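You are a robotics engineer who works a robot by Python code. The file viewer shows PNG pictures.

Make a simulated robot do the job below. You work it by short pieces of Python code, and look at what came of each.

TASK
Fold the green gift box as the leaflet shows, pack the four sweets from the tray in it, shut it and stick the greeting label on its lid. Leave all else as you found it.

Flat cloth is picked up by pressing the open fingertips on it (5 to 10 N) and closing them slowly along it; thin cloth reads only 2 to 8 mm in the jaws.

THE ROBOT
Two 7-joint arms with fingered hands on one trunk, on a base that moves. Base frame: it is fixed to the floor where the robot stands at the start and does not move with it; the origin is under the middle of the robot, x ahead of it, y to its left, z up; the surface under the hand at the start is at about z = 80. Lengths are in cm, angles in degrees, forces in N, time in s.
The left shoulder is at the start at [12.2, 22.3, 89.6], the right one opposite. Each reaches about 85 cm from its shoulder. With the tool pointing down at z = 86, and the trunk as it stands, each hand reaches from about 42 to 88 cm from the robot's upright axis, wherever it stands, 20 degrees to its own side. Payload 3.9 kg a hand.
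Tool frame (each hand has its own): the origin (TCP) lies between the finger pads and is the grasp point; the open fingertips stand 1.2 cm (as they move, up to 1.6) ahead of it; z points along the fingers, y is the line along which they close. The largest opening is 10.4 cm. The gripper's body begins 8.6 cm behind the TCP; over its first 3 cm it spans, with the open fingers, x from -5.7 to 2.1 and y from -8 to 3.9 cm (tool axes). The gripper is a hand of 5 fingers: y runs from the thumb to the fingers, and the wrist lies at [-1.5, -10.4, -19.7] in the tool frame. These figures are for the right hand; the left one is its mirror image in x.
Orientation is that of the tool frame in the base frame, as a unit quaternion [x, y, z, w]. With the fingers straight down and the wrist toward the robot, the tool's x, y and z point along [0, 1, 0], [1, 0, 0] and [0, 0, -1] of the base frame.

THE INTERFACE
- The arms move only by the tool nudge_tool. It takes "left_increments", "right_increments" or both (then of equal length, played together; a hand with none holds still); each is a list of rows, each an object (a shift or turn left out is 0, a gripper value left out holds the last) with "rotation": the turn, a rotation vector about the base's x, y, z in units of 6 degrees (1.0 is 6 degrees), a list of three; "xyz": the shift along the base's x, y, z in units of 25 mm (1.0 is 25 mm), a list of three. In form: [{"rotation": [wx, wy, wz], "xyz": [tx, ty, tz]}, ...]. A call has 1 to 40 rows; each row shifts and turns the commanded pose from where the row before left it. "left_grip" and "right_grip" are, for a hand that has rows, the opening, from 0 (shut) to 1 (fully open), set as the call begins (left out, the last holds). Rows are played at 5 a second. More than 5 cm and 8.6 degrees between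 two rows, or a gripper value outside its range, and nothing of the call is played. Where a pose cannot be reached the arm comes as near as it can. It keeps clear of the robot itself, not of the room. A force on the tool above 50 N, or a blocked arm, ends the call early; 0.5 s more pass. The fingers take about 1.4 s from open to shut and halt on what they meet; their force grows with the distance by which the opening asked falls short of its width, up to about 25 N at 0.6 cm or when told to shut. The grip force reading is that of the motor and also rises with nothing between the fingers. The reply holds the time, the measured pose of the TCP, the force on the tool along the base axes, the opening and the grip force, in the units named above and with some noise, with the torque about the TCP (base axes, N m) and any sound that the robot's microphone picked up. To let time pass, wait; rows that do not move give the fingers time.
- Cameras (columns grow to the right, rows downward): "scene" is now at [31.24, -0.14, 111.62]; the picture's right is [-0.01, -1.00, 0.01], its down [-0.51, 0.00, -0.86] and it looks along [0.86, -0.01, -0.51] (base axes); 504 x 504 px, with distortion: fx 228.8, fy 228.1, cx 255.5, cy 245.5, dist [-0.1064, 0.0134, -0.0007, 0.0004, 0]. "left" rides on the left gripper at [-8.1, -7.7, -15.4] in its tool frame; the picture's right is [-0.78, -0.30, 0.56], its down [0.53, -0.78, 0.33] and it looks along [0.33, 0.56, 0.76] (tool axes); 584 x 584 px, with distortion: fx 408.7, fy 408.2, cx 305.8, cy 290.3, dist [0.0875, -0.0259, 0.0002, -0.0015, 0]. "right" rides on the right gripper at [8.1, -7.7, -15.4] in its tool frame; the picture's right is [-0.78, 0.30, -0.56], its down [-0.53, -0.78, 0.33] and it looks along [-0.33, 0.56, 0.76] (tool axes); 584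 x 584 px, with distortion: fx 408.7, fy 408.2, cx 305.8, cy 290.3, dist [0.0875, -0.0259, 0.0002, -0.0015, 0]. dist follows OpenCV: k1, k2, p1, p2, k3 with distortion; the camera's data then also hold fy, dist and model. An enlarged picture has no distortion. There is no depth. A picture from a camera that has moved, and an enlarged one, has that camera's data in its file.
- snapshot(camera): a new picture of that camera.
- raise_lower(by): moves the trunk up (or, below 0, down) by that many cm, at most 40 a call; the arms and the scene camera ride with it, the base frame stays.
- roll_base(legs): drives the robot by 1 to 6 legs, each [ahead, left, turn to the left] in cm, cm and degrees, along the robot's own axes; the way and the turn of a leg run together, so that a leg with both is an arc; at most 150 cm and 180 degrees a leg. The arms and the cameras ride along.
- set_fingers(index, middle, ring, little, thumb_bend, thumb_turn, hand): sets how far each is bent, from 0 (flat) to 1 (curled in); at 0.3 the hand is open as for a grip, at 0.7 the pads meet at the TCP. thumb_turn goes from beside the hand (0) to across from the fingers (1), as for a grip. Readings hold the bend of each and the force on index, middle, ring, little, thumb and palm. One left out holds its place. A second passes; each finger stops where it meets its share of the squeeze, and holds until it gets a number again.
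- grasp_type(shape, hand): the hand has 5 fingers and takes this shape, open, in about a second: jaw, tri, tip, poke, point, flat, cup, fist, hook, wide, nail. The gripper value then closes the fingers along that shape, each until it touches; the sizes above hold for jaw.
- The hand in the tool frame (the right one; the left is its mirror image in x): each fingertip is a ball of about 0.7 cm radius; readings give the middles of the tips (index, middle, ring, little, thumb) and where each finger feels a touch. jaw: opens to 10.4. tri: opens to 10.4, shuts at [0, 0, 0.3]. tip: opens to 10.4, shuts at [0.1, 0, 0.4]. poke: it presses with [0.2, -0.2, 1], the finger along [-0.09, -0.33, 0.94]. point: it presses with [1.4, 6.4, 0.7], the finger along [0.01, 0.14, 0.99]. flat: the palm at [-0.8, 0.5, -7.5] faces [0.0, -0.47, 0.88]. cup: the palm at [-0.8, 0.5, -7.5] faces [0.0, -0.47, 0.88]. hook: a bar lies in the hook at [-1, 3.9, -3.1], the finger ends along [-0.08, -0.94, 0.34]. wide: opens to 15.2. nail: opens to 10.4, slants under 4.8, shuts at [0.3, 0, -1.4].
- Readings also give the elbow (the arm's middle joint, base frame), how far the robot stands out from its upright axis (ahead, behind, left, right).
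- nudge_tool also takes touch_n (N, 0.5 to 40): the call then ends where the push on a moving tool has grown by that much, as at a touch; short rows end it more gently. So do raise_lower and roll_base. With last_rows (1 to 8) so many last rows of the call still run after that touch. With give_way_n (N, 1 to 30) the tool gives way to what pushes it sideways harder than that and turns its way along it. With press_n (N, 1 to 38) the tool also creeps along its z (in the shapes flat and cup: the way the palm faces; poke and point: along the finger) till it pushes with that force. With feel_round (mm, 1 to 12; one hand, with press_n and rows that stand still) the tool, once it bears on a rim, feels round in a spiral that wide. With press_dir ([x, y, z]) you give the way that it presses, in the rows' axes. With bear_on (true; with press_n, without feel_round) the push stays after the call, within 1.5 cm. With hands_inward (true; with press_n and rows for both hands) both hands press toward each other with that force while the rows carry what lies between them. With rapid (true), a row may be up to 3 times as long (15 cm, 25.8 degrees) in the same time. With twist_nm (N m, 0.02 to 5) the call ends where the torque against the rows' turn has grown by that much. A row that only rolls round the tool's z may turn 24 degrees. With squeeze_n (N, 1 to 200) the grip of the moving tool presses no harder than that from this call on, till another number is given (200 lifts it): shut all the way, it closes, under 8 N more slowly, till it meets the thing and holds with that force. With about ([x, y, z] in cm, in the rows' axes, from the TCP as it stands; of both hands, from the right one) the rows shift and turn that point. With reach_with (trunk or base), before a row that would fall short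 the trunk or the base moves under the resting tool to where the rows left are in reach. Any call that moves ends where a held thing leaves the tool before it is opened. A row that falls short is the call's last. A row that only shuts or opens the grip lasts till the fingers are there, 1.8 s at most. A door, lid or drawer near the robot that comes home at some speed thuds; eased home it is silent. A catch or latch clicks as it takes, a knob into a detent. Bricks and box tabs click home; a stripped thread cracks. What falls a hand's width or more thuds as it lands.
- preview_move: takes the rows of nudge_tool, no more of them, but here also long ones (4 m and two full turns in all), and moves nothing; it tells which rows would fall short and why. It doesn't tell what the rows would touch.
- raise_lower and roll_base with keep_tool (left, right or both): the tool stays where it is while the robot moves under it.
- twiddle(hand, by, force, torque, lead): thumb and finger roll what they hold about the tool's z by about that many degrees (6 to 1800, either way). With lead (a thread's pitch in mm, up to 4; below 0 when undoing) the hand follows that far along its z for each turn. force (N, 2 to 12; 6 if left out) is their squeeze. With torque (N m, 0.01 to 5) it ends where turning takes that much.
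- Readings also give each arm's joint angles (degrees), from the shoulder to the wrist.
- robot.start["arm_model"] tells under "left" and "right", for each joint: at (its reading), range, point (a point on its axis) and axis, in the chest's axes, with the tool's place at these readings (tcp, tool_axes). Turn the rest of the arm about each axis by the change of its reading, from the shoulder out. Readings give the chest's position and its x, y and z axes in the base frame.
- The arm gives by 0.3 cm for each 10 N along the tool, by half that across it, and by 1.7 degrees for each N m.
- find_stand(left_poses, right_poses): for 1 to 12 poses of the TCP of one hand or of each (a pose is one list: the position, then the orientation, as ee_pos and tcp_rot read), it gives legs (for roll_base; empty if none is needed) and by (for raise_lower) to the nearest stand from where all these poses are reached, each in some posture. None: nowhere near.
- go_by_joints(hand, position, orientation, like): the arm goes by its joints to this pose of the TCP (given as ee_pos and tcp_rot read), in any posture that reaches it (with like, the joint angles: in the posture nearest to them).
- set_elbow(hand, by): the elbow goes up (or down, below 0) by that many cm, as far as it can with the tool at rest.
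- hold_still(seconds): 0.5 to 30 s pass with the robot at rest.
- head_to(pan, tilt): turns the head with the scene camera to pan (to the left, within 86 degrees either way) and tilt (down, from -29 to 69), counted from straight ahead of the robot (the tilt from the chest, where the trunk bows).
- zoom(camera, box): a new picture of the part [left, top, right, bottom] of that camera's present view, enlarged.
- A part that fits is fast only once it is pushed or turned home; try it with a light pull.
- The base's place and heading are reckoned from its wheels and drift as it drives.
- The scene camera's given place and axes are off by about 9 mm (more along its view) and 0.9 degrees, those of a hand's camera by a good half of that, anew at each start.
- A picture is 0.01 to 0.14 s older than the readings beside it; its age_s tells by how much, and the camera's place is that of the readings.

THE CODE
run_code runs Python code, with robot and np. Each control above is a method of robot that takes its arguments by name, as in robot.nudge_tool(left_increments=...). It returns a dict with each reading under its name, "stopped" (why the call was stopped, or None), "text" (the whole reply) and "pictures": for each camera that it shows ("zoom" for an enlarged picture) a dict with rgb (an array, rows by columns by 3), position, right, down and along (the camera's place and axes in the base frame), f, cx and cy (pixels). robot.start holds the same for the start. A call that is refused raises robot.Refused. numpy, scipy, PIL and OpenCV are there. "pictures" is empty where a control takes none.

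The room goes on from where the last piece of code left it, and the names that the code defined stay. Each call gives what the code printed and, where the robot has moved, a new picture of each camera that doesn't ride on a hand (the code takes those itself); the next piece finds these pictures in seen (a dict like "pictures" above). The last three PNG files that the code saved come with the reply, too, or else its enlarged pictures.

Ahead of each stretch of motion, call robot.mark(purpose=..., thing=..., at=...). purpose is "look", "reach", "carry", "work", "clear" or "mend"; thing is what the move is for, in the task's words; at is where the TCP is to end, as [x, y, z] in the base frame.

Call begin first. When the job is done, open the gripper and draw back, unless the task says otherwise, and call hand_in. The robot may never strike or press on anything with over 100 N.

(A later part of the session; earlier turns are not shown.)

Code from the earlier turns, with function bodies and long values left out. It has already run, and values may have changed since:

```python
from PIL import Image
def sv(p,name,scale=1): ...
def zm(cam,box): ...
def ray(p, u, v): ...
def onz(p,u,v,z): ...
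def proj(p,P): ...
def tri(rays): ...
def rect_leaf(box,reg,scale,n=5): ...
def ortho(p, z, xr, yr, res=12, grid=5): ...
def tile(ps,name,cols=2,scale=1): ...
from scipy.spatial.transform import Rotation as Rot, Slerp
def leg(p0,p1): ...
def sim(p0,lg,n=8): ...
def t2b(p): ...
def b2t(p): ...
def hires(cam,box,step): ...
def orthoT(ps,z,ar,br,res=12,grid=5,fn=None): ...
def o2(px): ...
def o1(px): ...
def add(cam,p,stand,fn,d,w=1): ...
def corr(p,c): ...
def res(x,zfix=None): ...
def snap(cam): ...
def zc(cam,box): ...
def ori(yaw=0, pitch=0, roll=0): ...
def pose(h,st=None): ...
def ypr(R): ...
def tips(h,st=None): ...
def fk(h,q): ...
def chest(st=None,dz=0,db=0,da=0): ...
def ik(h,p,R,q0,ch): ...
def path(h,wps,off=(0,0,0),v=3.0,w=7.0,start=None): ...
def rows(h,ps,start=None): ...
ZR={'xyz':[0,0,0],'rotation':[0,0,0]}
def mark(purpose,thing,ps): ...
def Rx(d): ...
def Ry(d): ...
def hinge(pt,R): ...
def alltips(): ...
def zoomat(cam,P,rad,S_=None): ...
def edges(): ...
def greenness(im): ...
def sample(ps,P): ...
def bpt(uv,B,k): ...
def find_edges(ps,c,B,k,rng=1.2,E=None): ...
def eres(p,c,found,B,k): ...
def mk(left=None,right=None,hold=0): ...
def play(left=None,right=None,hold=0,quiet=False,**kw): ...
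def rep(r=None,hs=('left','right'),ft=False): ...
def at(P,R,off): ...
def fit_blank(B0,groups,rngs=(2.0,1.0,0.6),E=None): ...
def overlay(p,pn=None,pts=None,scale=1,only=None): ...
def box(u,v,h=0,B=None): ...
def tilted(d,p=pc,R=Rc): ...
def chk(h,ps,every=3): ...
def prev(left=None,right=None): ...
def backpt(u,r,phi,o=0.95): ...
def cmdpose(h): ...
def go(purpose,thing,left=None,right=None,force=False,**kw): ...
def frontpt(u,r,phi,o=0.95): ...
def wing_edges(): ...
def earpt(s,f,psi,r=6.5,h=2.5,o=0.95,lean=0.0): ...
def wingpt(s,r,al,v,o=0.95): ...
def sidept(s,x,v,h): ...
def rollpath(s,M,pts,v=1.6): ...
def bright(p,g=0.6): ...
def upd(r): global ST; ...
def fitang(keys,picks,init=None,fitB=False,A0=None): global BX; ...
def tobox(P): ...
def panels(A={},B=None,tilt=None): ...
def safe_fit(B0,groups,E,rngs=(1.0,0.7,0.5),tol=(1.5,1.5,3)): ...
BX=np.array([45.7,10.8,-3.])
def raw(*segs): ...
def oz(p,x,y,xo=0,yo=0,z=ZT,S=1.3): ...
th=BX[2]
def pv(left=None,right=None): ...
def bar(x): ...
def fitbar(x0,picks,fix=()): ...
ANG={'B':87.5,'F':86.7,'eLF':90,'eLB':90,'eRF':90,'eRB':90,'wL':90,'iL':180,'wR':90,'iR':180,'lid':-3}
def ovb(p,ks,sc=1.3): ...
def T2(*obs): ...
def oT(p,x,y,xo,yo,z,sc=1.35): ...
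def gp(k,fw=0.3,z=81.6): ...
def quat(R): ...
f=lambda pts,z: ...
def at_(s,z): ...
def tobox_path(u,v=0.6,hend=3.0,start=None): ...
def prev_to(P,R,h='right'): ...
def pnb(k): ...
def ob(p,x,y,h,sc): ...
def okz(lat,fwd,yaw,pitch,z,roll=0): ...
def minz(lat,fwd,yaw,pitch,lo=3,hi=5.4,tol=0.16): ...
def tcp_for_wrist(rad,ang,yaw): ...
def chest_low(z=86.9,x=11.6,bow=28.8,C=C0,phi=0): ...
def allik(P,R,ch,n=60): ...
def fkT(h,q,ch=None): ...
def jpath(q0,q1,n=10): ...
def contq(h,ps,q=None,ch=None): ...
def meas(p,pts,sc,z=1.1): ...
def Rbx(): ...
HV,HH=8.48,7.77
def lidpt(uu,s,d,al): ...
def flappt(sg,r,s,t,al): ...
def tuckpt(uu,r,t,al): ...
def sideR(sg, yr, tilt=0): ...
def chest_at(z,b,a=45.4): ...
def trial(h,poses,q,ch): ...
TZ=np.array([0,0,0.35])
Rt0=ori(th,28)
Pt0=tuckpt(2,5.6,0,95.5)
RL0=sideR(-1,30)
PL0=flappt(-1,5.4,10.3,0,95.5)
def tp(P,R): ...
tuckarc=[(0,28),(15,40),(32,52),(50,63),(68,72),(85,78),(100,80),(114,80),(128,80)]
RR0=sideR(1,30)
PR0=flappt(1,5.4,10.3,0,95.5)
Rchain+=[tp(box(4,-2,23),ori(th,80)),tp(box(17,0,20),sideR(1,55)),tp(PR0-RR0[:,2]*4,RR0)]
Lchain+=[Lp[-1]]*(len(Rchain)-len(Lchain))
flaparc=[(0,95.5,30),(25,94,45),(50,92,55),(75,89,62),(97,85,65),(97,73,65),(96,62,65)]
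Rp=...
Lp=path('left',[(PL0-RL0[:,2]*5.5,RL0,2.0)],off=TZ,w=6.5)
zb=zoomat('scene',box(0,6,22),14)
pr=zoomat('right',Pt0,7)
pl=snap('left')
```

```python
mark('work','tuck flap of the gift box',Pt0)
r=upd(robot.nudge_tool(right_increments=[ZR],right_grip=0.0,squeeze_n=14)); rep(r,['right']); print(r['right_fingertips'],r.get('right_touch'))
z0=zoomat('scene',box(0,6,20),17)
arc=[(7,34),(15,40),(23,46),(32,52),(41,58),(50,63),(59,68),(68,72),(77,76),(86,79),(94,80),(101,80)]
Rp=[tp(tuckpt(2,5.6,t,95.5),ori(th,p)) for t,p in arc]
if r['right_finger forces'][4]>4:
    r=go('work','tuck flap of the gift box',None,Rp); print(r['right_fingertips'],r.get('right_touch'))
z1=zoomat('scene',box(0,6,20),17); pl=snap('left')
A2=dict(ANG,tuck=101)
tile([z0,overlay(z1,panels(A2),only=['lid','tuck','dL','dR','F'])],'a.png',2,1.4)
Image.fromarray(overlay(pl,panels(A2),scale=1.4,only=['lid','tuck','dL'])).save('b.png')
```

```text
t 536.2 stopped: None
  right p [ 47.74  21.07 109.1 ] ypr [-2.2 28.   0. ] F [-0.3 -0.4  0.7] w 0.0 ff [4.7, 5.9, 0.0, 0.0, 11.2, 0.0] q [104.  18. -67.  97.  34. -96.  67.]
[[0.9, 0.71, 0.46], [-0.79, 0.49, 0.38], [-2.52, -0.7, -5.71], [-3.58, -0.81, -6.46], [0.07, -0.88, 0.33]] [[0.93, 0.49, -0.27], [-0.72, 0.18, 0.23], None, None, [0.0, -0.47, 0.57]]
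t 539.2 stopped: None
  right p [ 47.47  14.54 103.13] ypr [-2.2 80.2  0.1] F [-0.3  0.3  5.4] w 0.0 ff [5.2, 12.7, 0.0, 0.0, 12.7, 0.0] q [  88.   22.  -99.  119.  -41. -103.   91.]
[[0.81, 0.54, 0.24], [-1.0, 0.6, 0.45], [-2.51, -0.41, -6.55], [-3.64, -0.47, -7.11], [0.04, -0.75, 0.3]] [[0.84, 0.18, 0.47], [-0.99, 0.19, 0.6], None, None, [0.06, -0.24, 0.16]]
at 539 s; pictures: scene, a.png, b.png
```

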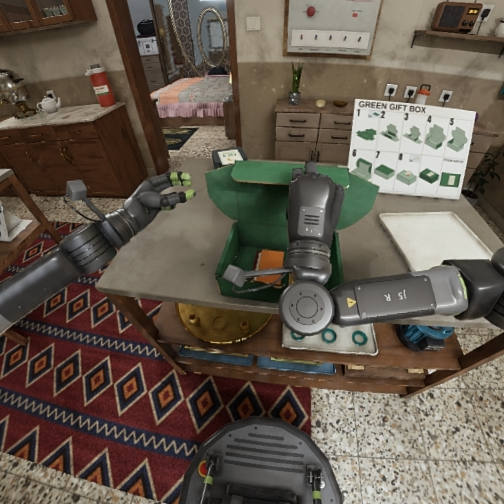

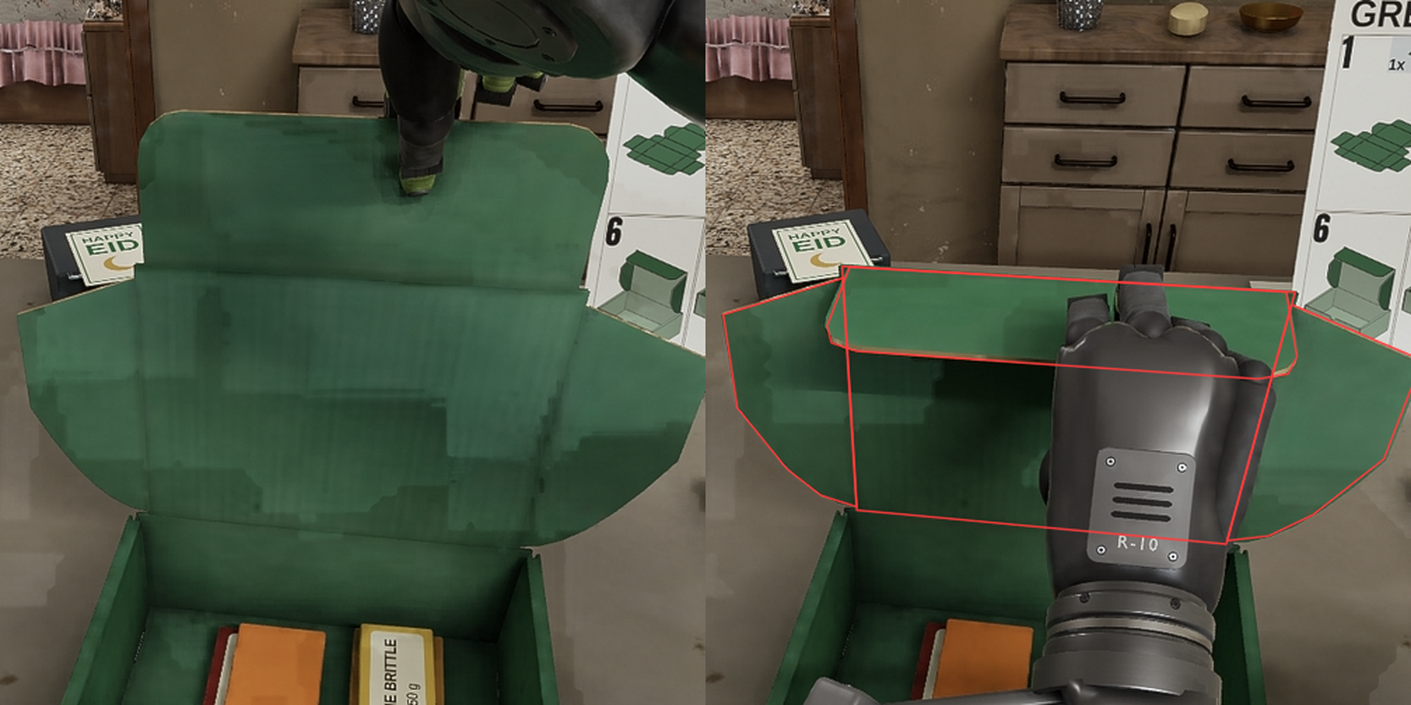

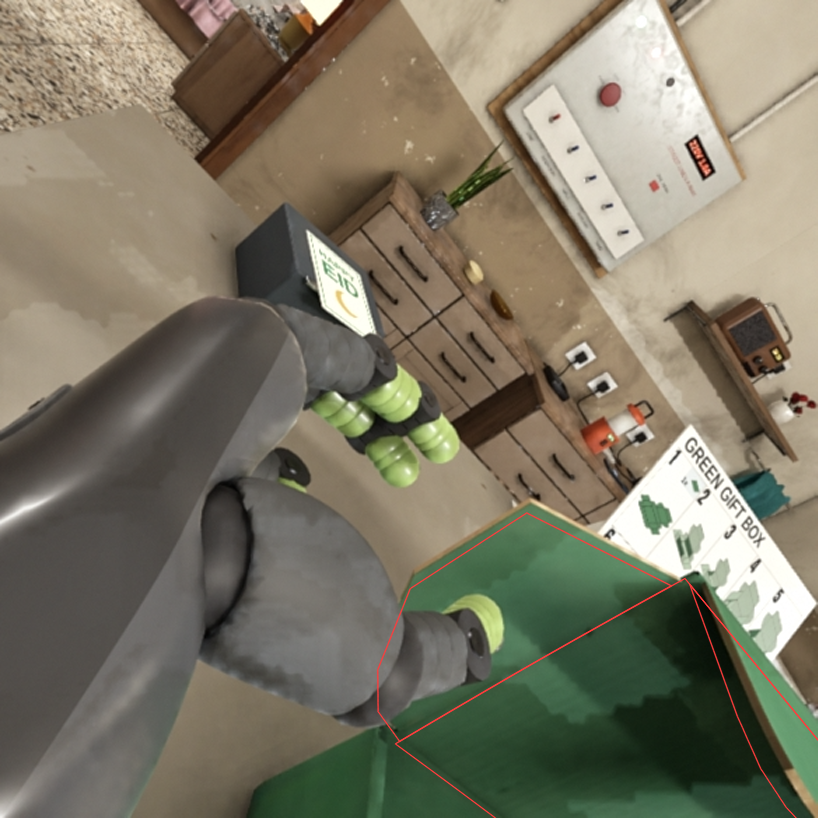

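```python
r=upd(robot.set_fingers(thumb_bend=0.57,hand='right')); rep(r,['right']); print(r['right_fingertips'],r.get('right_touch'))
FP=np.array(r['right_fingertips'][:2]).mean(0); R80=ori(th,80)
def tuckf(t,r_=5.45,al=95.5):
    a=np.radians(t); return lidpt(2,15.26+r_*np.cos(a)+0.7*np.sin(a),r_*np.sin(a)-0.7*np.cos(a),al)
p,R=pose('right'); print(tobox(p+R@FP),tobox(tuckf(100)))
Rp=[(tuckf(t)-R80@FP,R80) for t in (107,113,119,124,129)]
r=go('work','tuck flap of the gift box',None,Rp,hold=9); print(r['right_fingertips'],r.get('right_touch'))
z1=zoomat('scene',box(0,6,20),17); pl=snap('left')
A2=dict(ANG,tuck=128)
tile([overlay(z1,panels(A2),only=['lid','tuck','dL','dR','F']),overlay(pl,panels(A2),only=['lid','tuck','dL'])],'a.png',2,1.4)
```

```text
t 540.3 stopped: None
  right p [ 47.53  14.5  103.01] ypr [-2.2 80.   0.1] F [ 0.6 -0.9  3.8] w 1.83 ff [1.9, 1.4, 0.0, 0.0, 0.0, 0.0] q [  88.   22.  -99.  119.  -41. -103.   91.]
[[0.84, 0.7, 0.38], [-1.0, 0.82, 0.49], [-2.51, -0.41, -6.55], [-3.54, -0.49, -7.1], [-0.08, -2.46, 0.26]] [[0.8, 0.22, 0.48], [-0.95, 0.32, 0.59], None, None, None]
[ 2.03  4.52 23.43] [ 2.    4.45 23.23]
t 543.6 stopped: None
  right p [ 47.48  14.97 100.48] ypr [-2.4 80.2  0.2] F [ 1.4 -1.6  3. ] w 1.98 ff [1.6, 2.0, 0.1, 0.0, 0.1, 0.1] q [ 78.  23. -93. 117. -49. -97.  88.]
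[[0.86, 0.86, 0.45], [-0.5, 1.02, 0.53], [-2.51, -0.41, -6.55], [-3.54, -0.49, -7.1], [-0.22, -2.49, 0.27]] [[0.86, 0.39, 0.67], [-0.1, 0.96, 1.22], None, None, None]
at 544 s; pictures: scene, a.png
```

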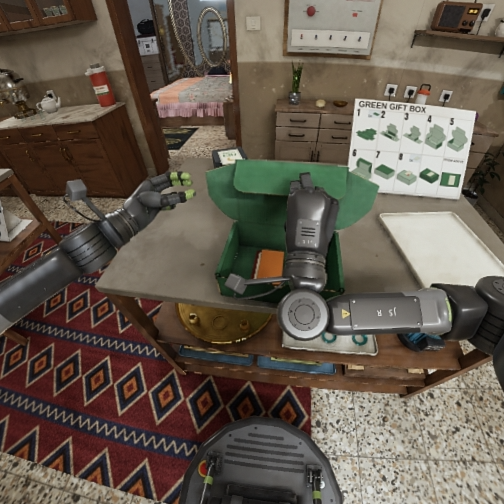

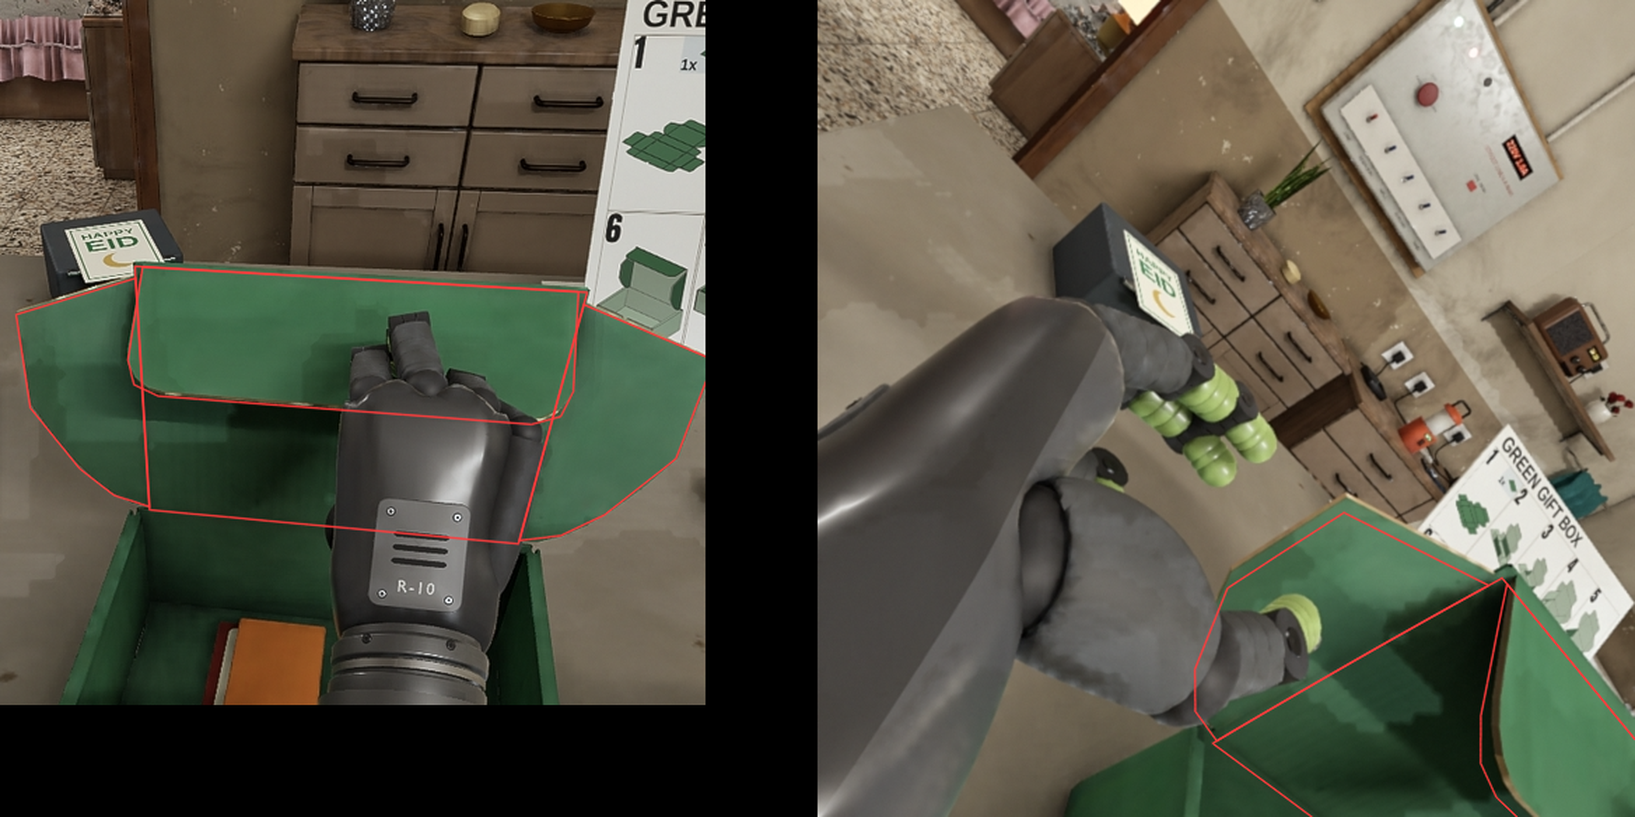

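```python
r=upd(robot.hold_still(seconds=2.0)); print(r['right_finger forces'])
R80=ori(th,80)
def slerp(Ra,Rb_,s): return Rot.from_rotvec(s*Rot.from_matrix(Rb_@Ra.T).as_rotvec()).as_matrix()@Ra
Rup=[(tuckf(t)-R80@FP,R80) for t in (118,107,97,88)]
R35=sideR(1,35)
Rtr=path('right',[(box(3,0.8,23.2),R80,2.0),(box(12,1.2,22),slerp(R80,R35,0.45),2.5),(box(18.5,4,19.5),slerp(R80,R35,0.92),2.5),(PR0-RR0[:,2]*4.2,RR0,2.0)],off=TZ,w=8,start=Rup[-1])
Rp=Rup+Rtr; print(len(Rp)); pv(None,Rp)
r=go('clear','tuck flap of the gift box',None,Rp,right_grip=0.42)
z1=zoomat('scene',box(0,6,17),21); pl=snap('left'); pr=snap('right')
A2=dict(ANG,tuck=96)
Image.fromarray(overlay(z1,panels(A2),scale=2,only=['lid','tuck','dL','dR','F'])).save('a.png')
tile([overlay(pl,panels(A2),only=['lid','tuck','dL']),overlay(pr,panels(A2),only=['lid','tuck','dR'])],'b.png',2,1.4)
```

```text
[1.2, 3.1, 0.1, 0.1, 0.0, 0.1]
21
['every row is in reach']
t 551.0 stopped: None
  right p [66.26 17.03 98.52] ypr [14.7 46.7 89.4] F [0.1 0.3 0.2] w 4.42 ff [0.0, 0.1, 0.0, 0.1, 0.0, 0.0] q [ 36.  62. -32. 120.   4. -24. 152.]
at 551 s; pictures: scene, a.png, b.png
```

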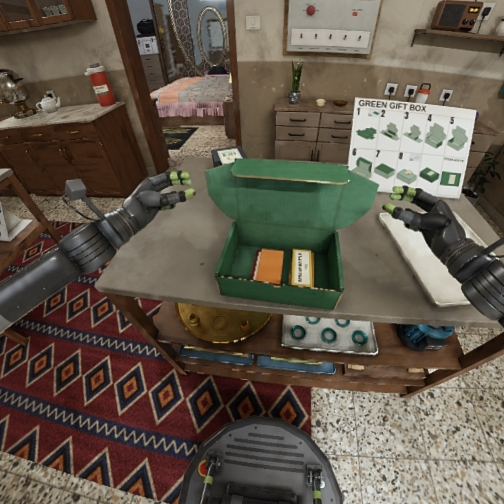

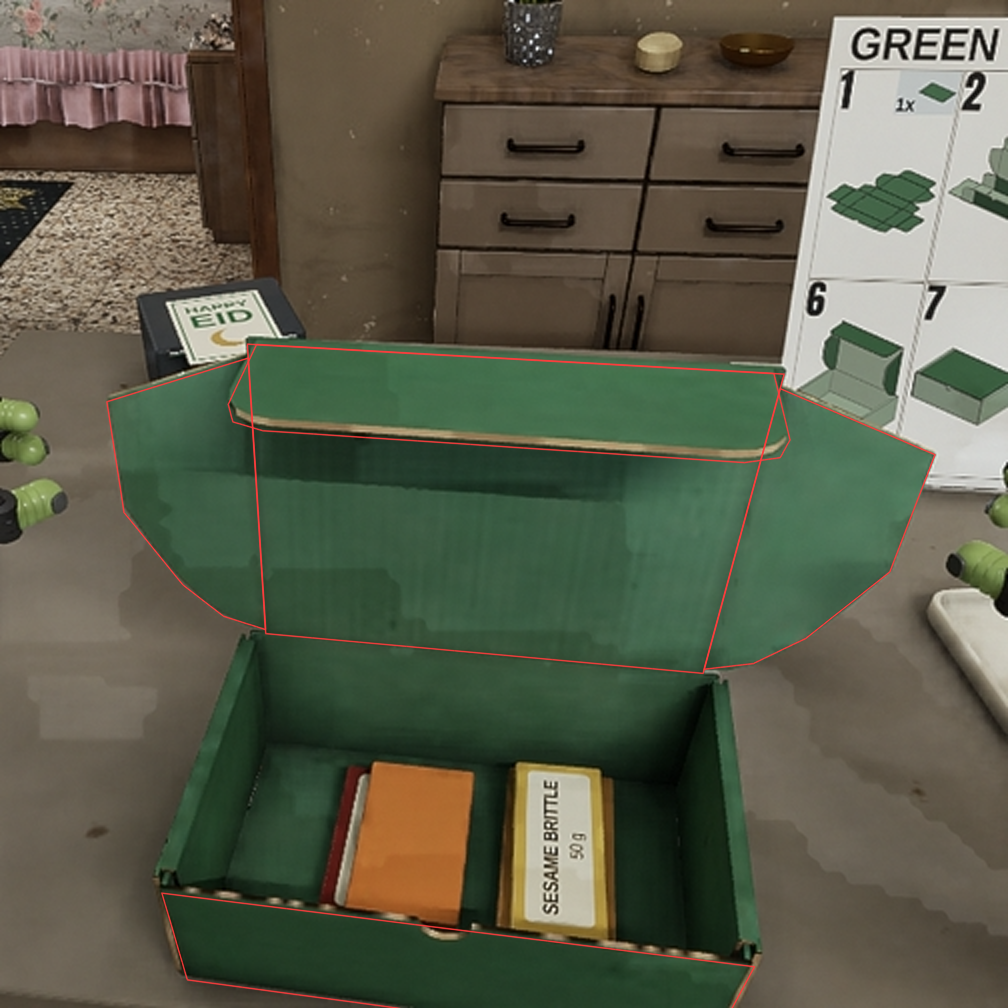

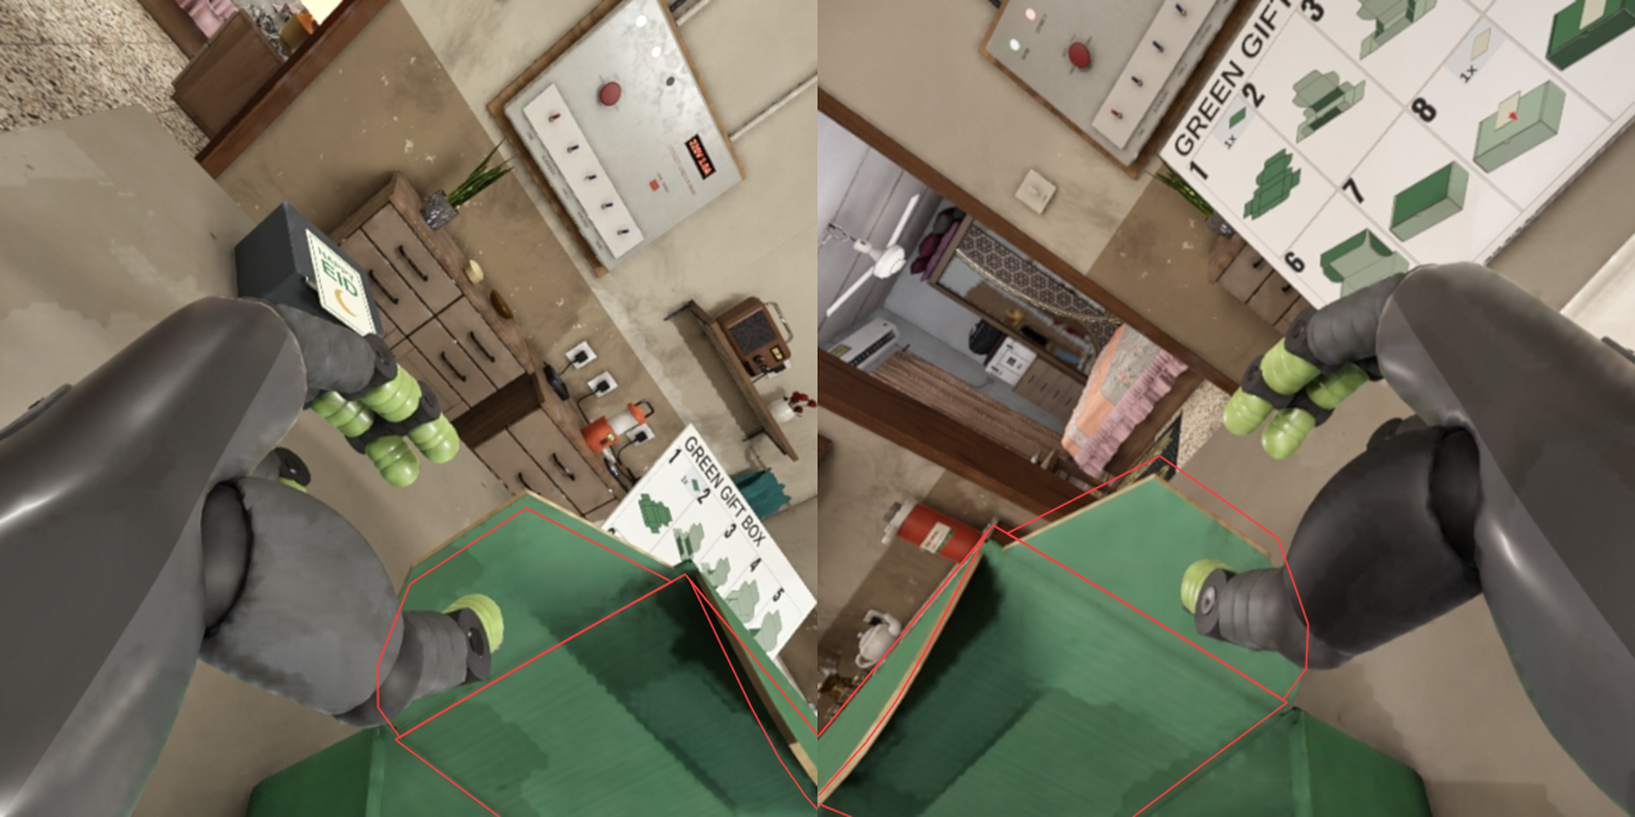

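```python
AL0=96.0
PR0=flappt(1,5.35,10.3,0,AL0); PL0=flappt(-1,5.35,10.3,0,AL0)
Rp=path('right',[(PR0,RR0,1.3)],off=TZ); Lp=path('left',[(PL0,RL0,1.5)],off=TZ)
def flaprows(seq,r_=5.35): return [tp(flappt(-1,r_,10.3,t,al),sideR(-1,yr)) for t,al,yr in seq],[tp(flappt(1,r_,10.3,t,al),sideR(1,yr)) for t,al,yr in seq]
seq1=[(7,95.5,35),(15,95,40),(23,94.5,45),(32,94,49),(41,93.5,53),(50,93,56),(59,92.5,59),(68,92,61),(77,91.5,63),(85,91,64),(92,90.5,65),(98,90,65)]
seq2=[(97,al,65) for al in (86,82,77,72,67,62,57)]
L1,R1=flaprows(seq1+seq2); pv(Lp+L1,Rp+R1)
r=go('reach','dust flaps of the gift box',Lp,Rp)
mark('work','dust flaps of the gift box',PR0)
r=upd(robot.nudge_tool(left_increments=[ZR],right_increments=[ZR],left_grip=0.0,right_grip=0.0,squeeze_n=10)); rep(r); print(r.get('left_touch'),r.get('right_touch'))
z1=zoomat('scene',box(0,6,17),22)
Image.fromarray(overlay(z1,panels(dict(ANG,tuck=94)),pts=alltips()[[0,1,4,5,6,9]],scale=2,only=['lid','tuck','dL','dR','F'])).save('a.png')
```

```text
['every row is in reach']
t 552.9 stopped: None
  left p [29.12 20.74 98.48] ypr [-42.   69.9 -89.8] F [-0.4  0.1 -0.2] w 4.38 ff [0.0, 0.1, 0.0, 0.1, 0.0, 0.1] q [ 49.  54. -44. 112.   9. -22. 145.]
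  right p [62.52 19.25 98.12] ypr [-76.9 -44.5  89.6] F [-0.6 -0.2  0.3] w 4.42 ff [0.0, 0.0, 0.1, 0.1, 0.1, 0.1] q [ 40.  53. -35. 118.   6. -30. 144.]
t 555.3 stopped: None
  left p [29.16 20.75 98.5 ] ypr [-113.6  141.4  -89.9] F [ 1.1 -0.4  0.3] w 0.1 ff [5.0, 2.7, 0.0, 0.0, 8.2, 0.1] q [ 50.  54. -44. 112.   9. -22. 145.]
  right p [62.51 19.2  98.16] ypr [-89.2 -56.9  89.5] F [-0.5 -0.9  1.6] w 0.0 ff [7.4, 1.5, 0.0, 0.0, 9.6, 0.0] q [ 41.  53. -35. 118.   7. -30. 144.]
[[-1.09, 0.73, -1.35], [0.88, 0.02, 0.13], None, None, [0.03, -0.42, 0.45]] [[0.86, 0.21, -0.89], [-0.8, -0.24, 0.0], None, None, [-0.06, -0.82, 0.45]]
at 555 s; pictures: scene, a.png
```

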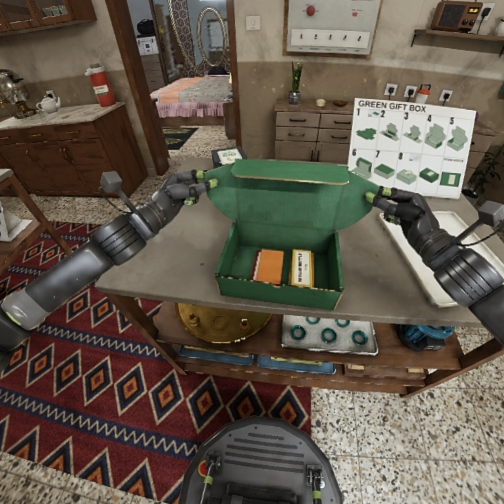

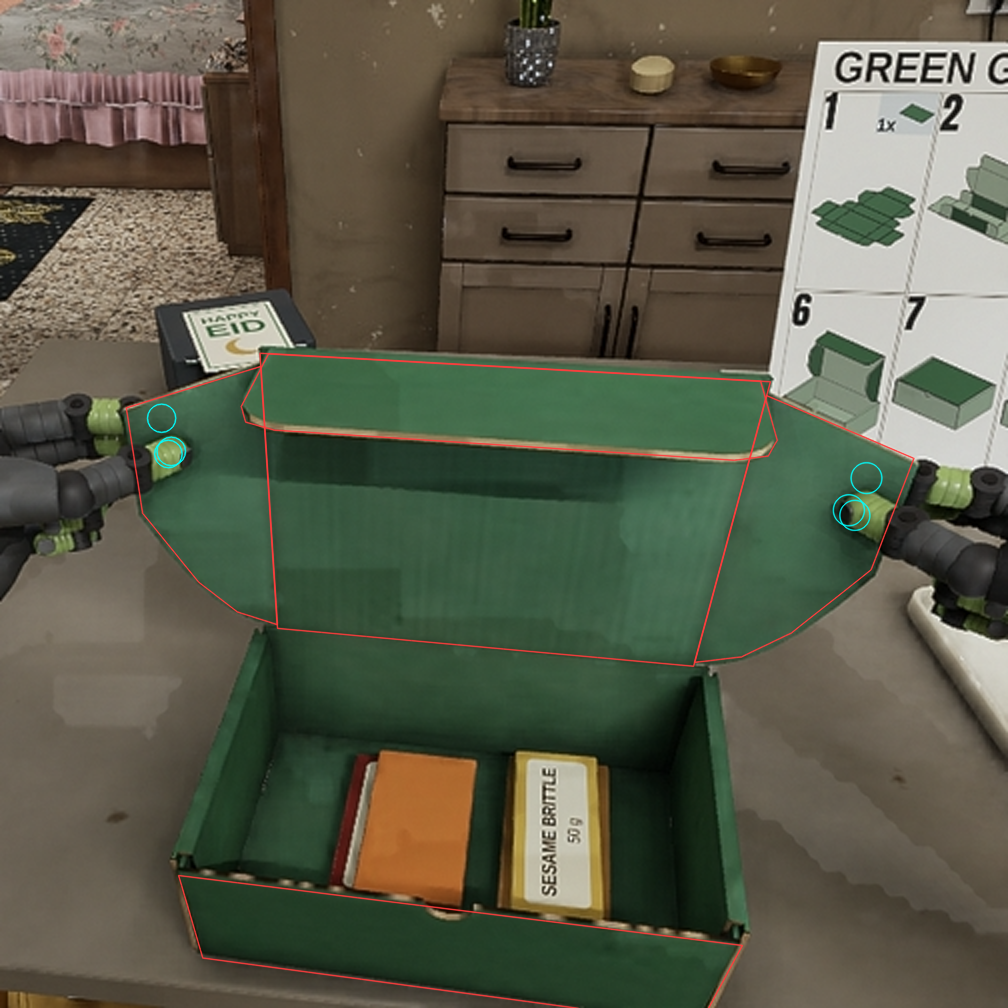

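```python
L1,R1=flaprows(seq1)
r=go('work','dust flaps of the gift box',L1[:6],R1[:6]); print(r.get('left_touch'),r.get('right_touch'))
def AA(t,al,tuck=94): return dict(ANG,tuck=tuck,dL=t,dR=t,lid=180-87.5-al)
z1=zoomat('scene',box(0,6,17),22)
Image.fromarray(overlay(z1,panels(AA(50,93)),pts=alltips()[[0,1,4,5,6,9]],scale=2,only=['lid','tuck','dL','dR','F'])).save('a.png')
```

```text
t 557.3 stopped: None
  left p [30.38 15.94 98.62] ypr [124.7 -70.3 -89.8] F [-2.9  0.6 -1.4] w 0.08 ff [4.3, 5.4, 0.0, 0.0, 7.3, 0.1] q [ 38.  37. -38. 130. -20. -67. 147.]
  right p [60.8  14.73 98.47] ypr [113.3 171.7  89.8] F [ 3.1 -0.2  1.1] w 0.0 ff [5.6, 3.9, 0.0, 0.0, 7.3, 0.0] q [ 34.  32. -36. 133. -26. -72. 143.]
[[-0.87, 0.13, 0.25], [0.76, 0.19, 0.2], None, None, [0.02, -0.28, 0.4]] [[0.82, -0.14, 0.33], [-0.86, -0.14, 0.19], None, None, [0.02, -0.55, 0.2]]
at 557 s; pictures: scene, a.png
```

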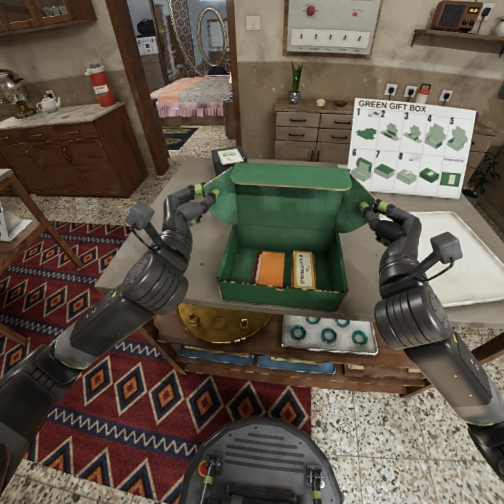

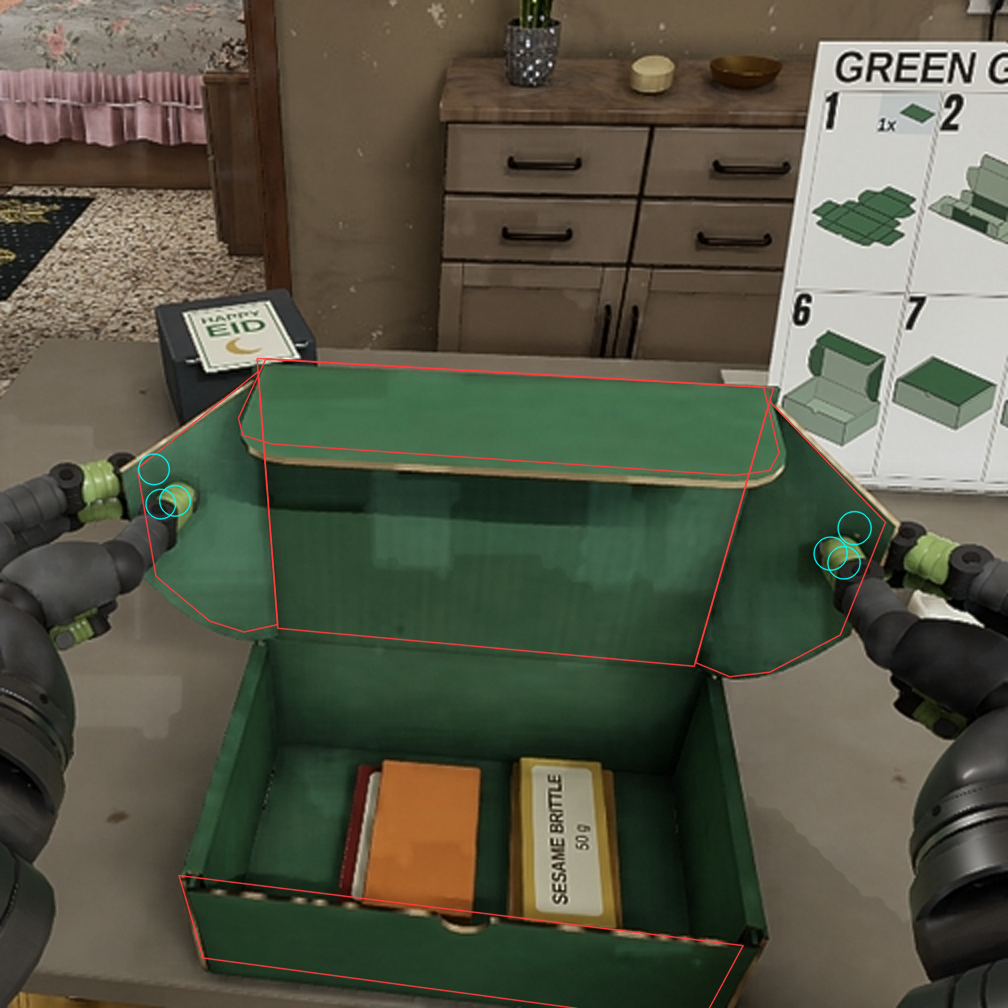

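```python
z1=zoomat('scene',box(0,-2,5),17)
Image.fromarray(overlay(bright(z1,0.8),panels(AA(43,92)),scale=2,only=['F','B'])).save('a.png'); sv(bright(z1,0.8),'b.png',2)
```

```text
at 557 s; pictures: a.png, b.png
```

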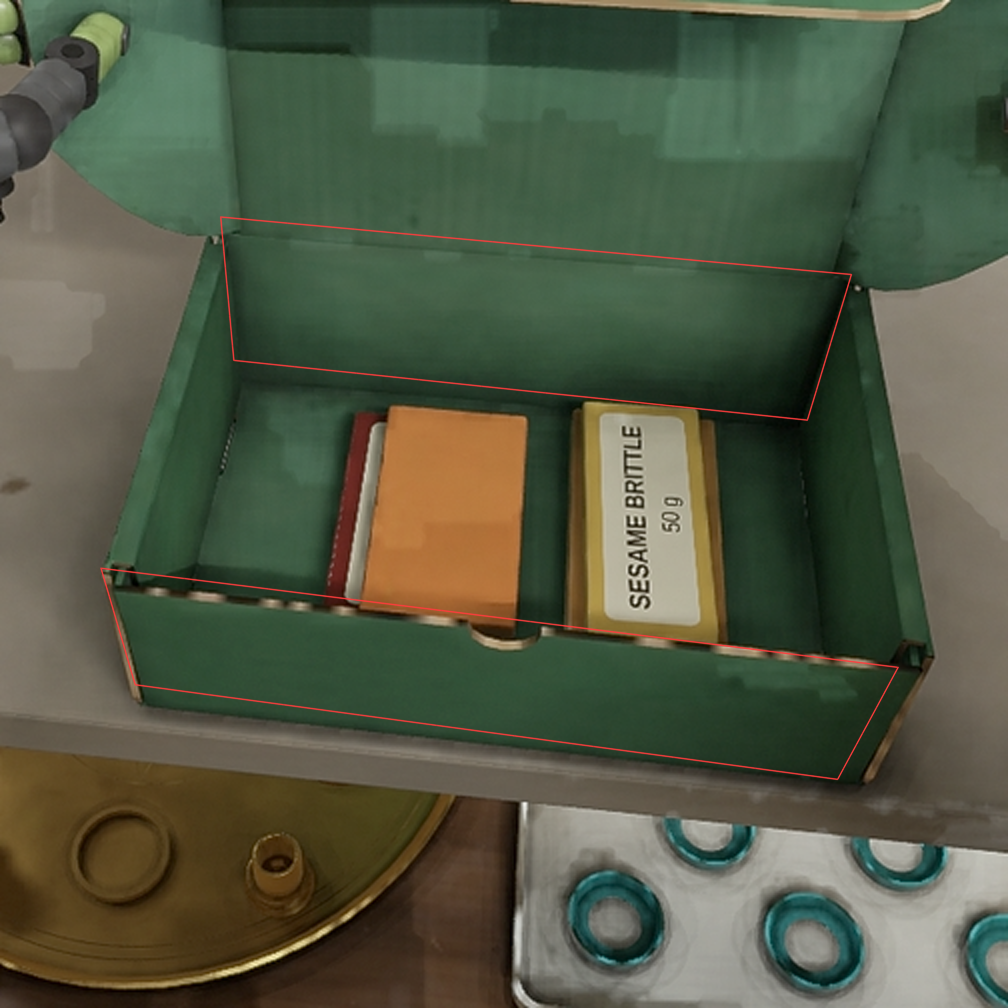

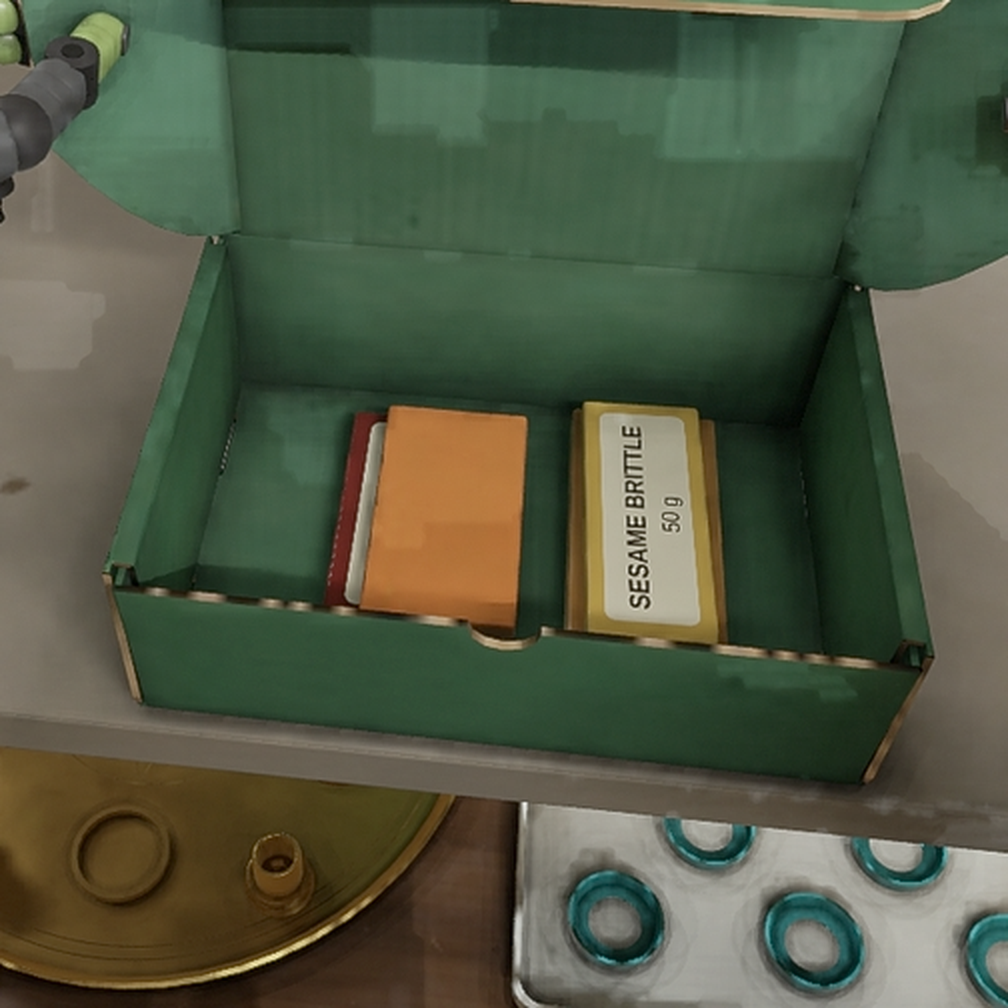

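```python
BXold=BX.copy()
A_=fitang([],[(z1,2,0,0,'F',3,(114,587)),(z1,2,0,0,'F',2,(921,670)),(z1,2,0,0,'F',0,(146,703)),(z1,2,0,0,'F',1,(862,782))],fitB=True,A0=AA(43,92))
print(BX)
def lidco(P,al):
    q=tobox(P); dv,dh=HV-q[1],q[2]-HH; a=np.radians(al); return np.array([q[0],dv*np.cos(a)+dh*np.sin(a),dv*np.sin(a)-dh*np.cos(a)]).round(2)
for h in ('left','right'):
    p,R=pose(h); c=(tips(h)[:2].mean(0)+tips(h)[4])/2; print(h,lidco(p+R@TZ,93.5),lidco(c,93.5))
z2=zoomat('scene',box(0,6,17),22)
Image.fromarray(overlay(z2,panels(AA(44,93.5)),pts=alltips()[[0,1,4,5,6,9]],scale=2,only=['lid','tuck','dL','dR','F'])).save('a.png')
```

```text
{} [45.83 10.27 -0.81] res [1. 0. 2. 5.]
[45.83 10.27 -0.81]
left [-15.33  10.41   3.39] [-15.27  10.45   3.54]
right [14.72 10.22  4.14] [14.45 10.21  4.43]
at 557 s; pictures: a.png
```

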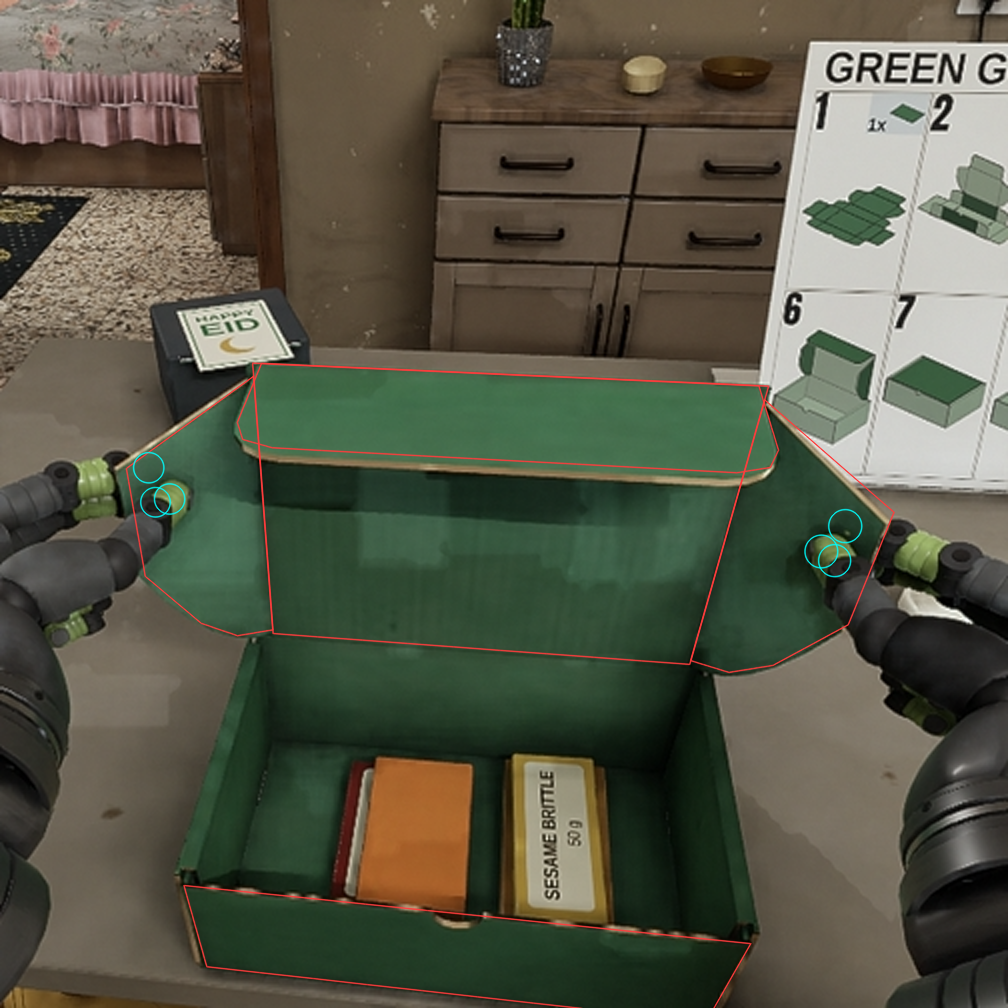

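```python
th=BX[2]
def fp(sg,t,al,yr,r_=5.3,s=10.3): return tp(flappt(sg,r_,s,t,al),sideR(sg,yr))
L1=[fp(-1,t,al,yr) for t,al,yr in [(50,93.3,58),(59,93,60),(68,92.5,61),(77,92,63),(85,91.5,64),(92,91,65),(98,90,65)]]
R1=[fp(1,t,al,yr) for t,al,yr in [(57,93.3,58),(64,93,60),(72,92.5,61),(79,92,63),(86,91.5,64),(92,91,65),(98,90,65)]]
r=go('work','dust flaps of the gift box',L1,R1); print(r.get('left_touch'),r.get('right_touch'))
z2=zoomat('scene',box(0,4,13),20)
Image.fromarray(overlay(z2,panels(AA(95,90,95)),pts=alltips()[[0,1,4,5,6,9]],scale=2,only=['lid','tuck','dL','dR','F'])).save('a.png')
pl=snap('left'); pr=snap('right')
tile([overlay(pl,panels(AA(95,90,95)),only=['lid','tuck','dL','dR']),overlay(pr,panels(AA(95,90,95)),only=['lid','tuck','dR','dL'])],'b.png',2,1.4)
```

```text
t 559.2 stopped: None
  left p [34.39 13.41 98.47] ypr [-140.2 -155.2  -89.8] F [-8.8 -1.1  1.2] w 0.18 ff [7.8, 12.6, 0.0, 0.0, 11.7, 0.0] q [ 39.  22. -47. 130. -38. -85. 143.]
  right p [57.18 12.93 98.43] ypr [ 64.3 130.7  89.8] F [ 8.3 -0.3  2.1] w 0.07 ff [9.7, 9.9, 0.0, 0.0, 12.4, 0.0] q [ 35.  20. -44. 131. -42. -84. 140.]
[[-0.91, 0.22, 0.58], [0.37, 0.38, 0.99], None, None, [-0.11, -0.89, -0.93]] [[0.9, -0.09, 0.49], [-0.68, 0.16, 0.89], None, None, [0.08, -1.09, -0.68]]
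at 559 s; pictures: scene, a.png, b.png
```

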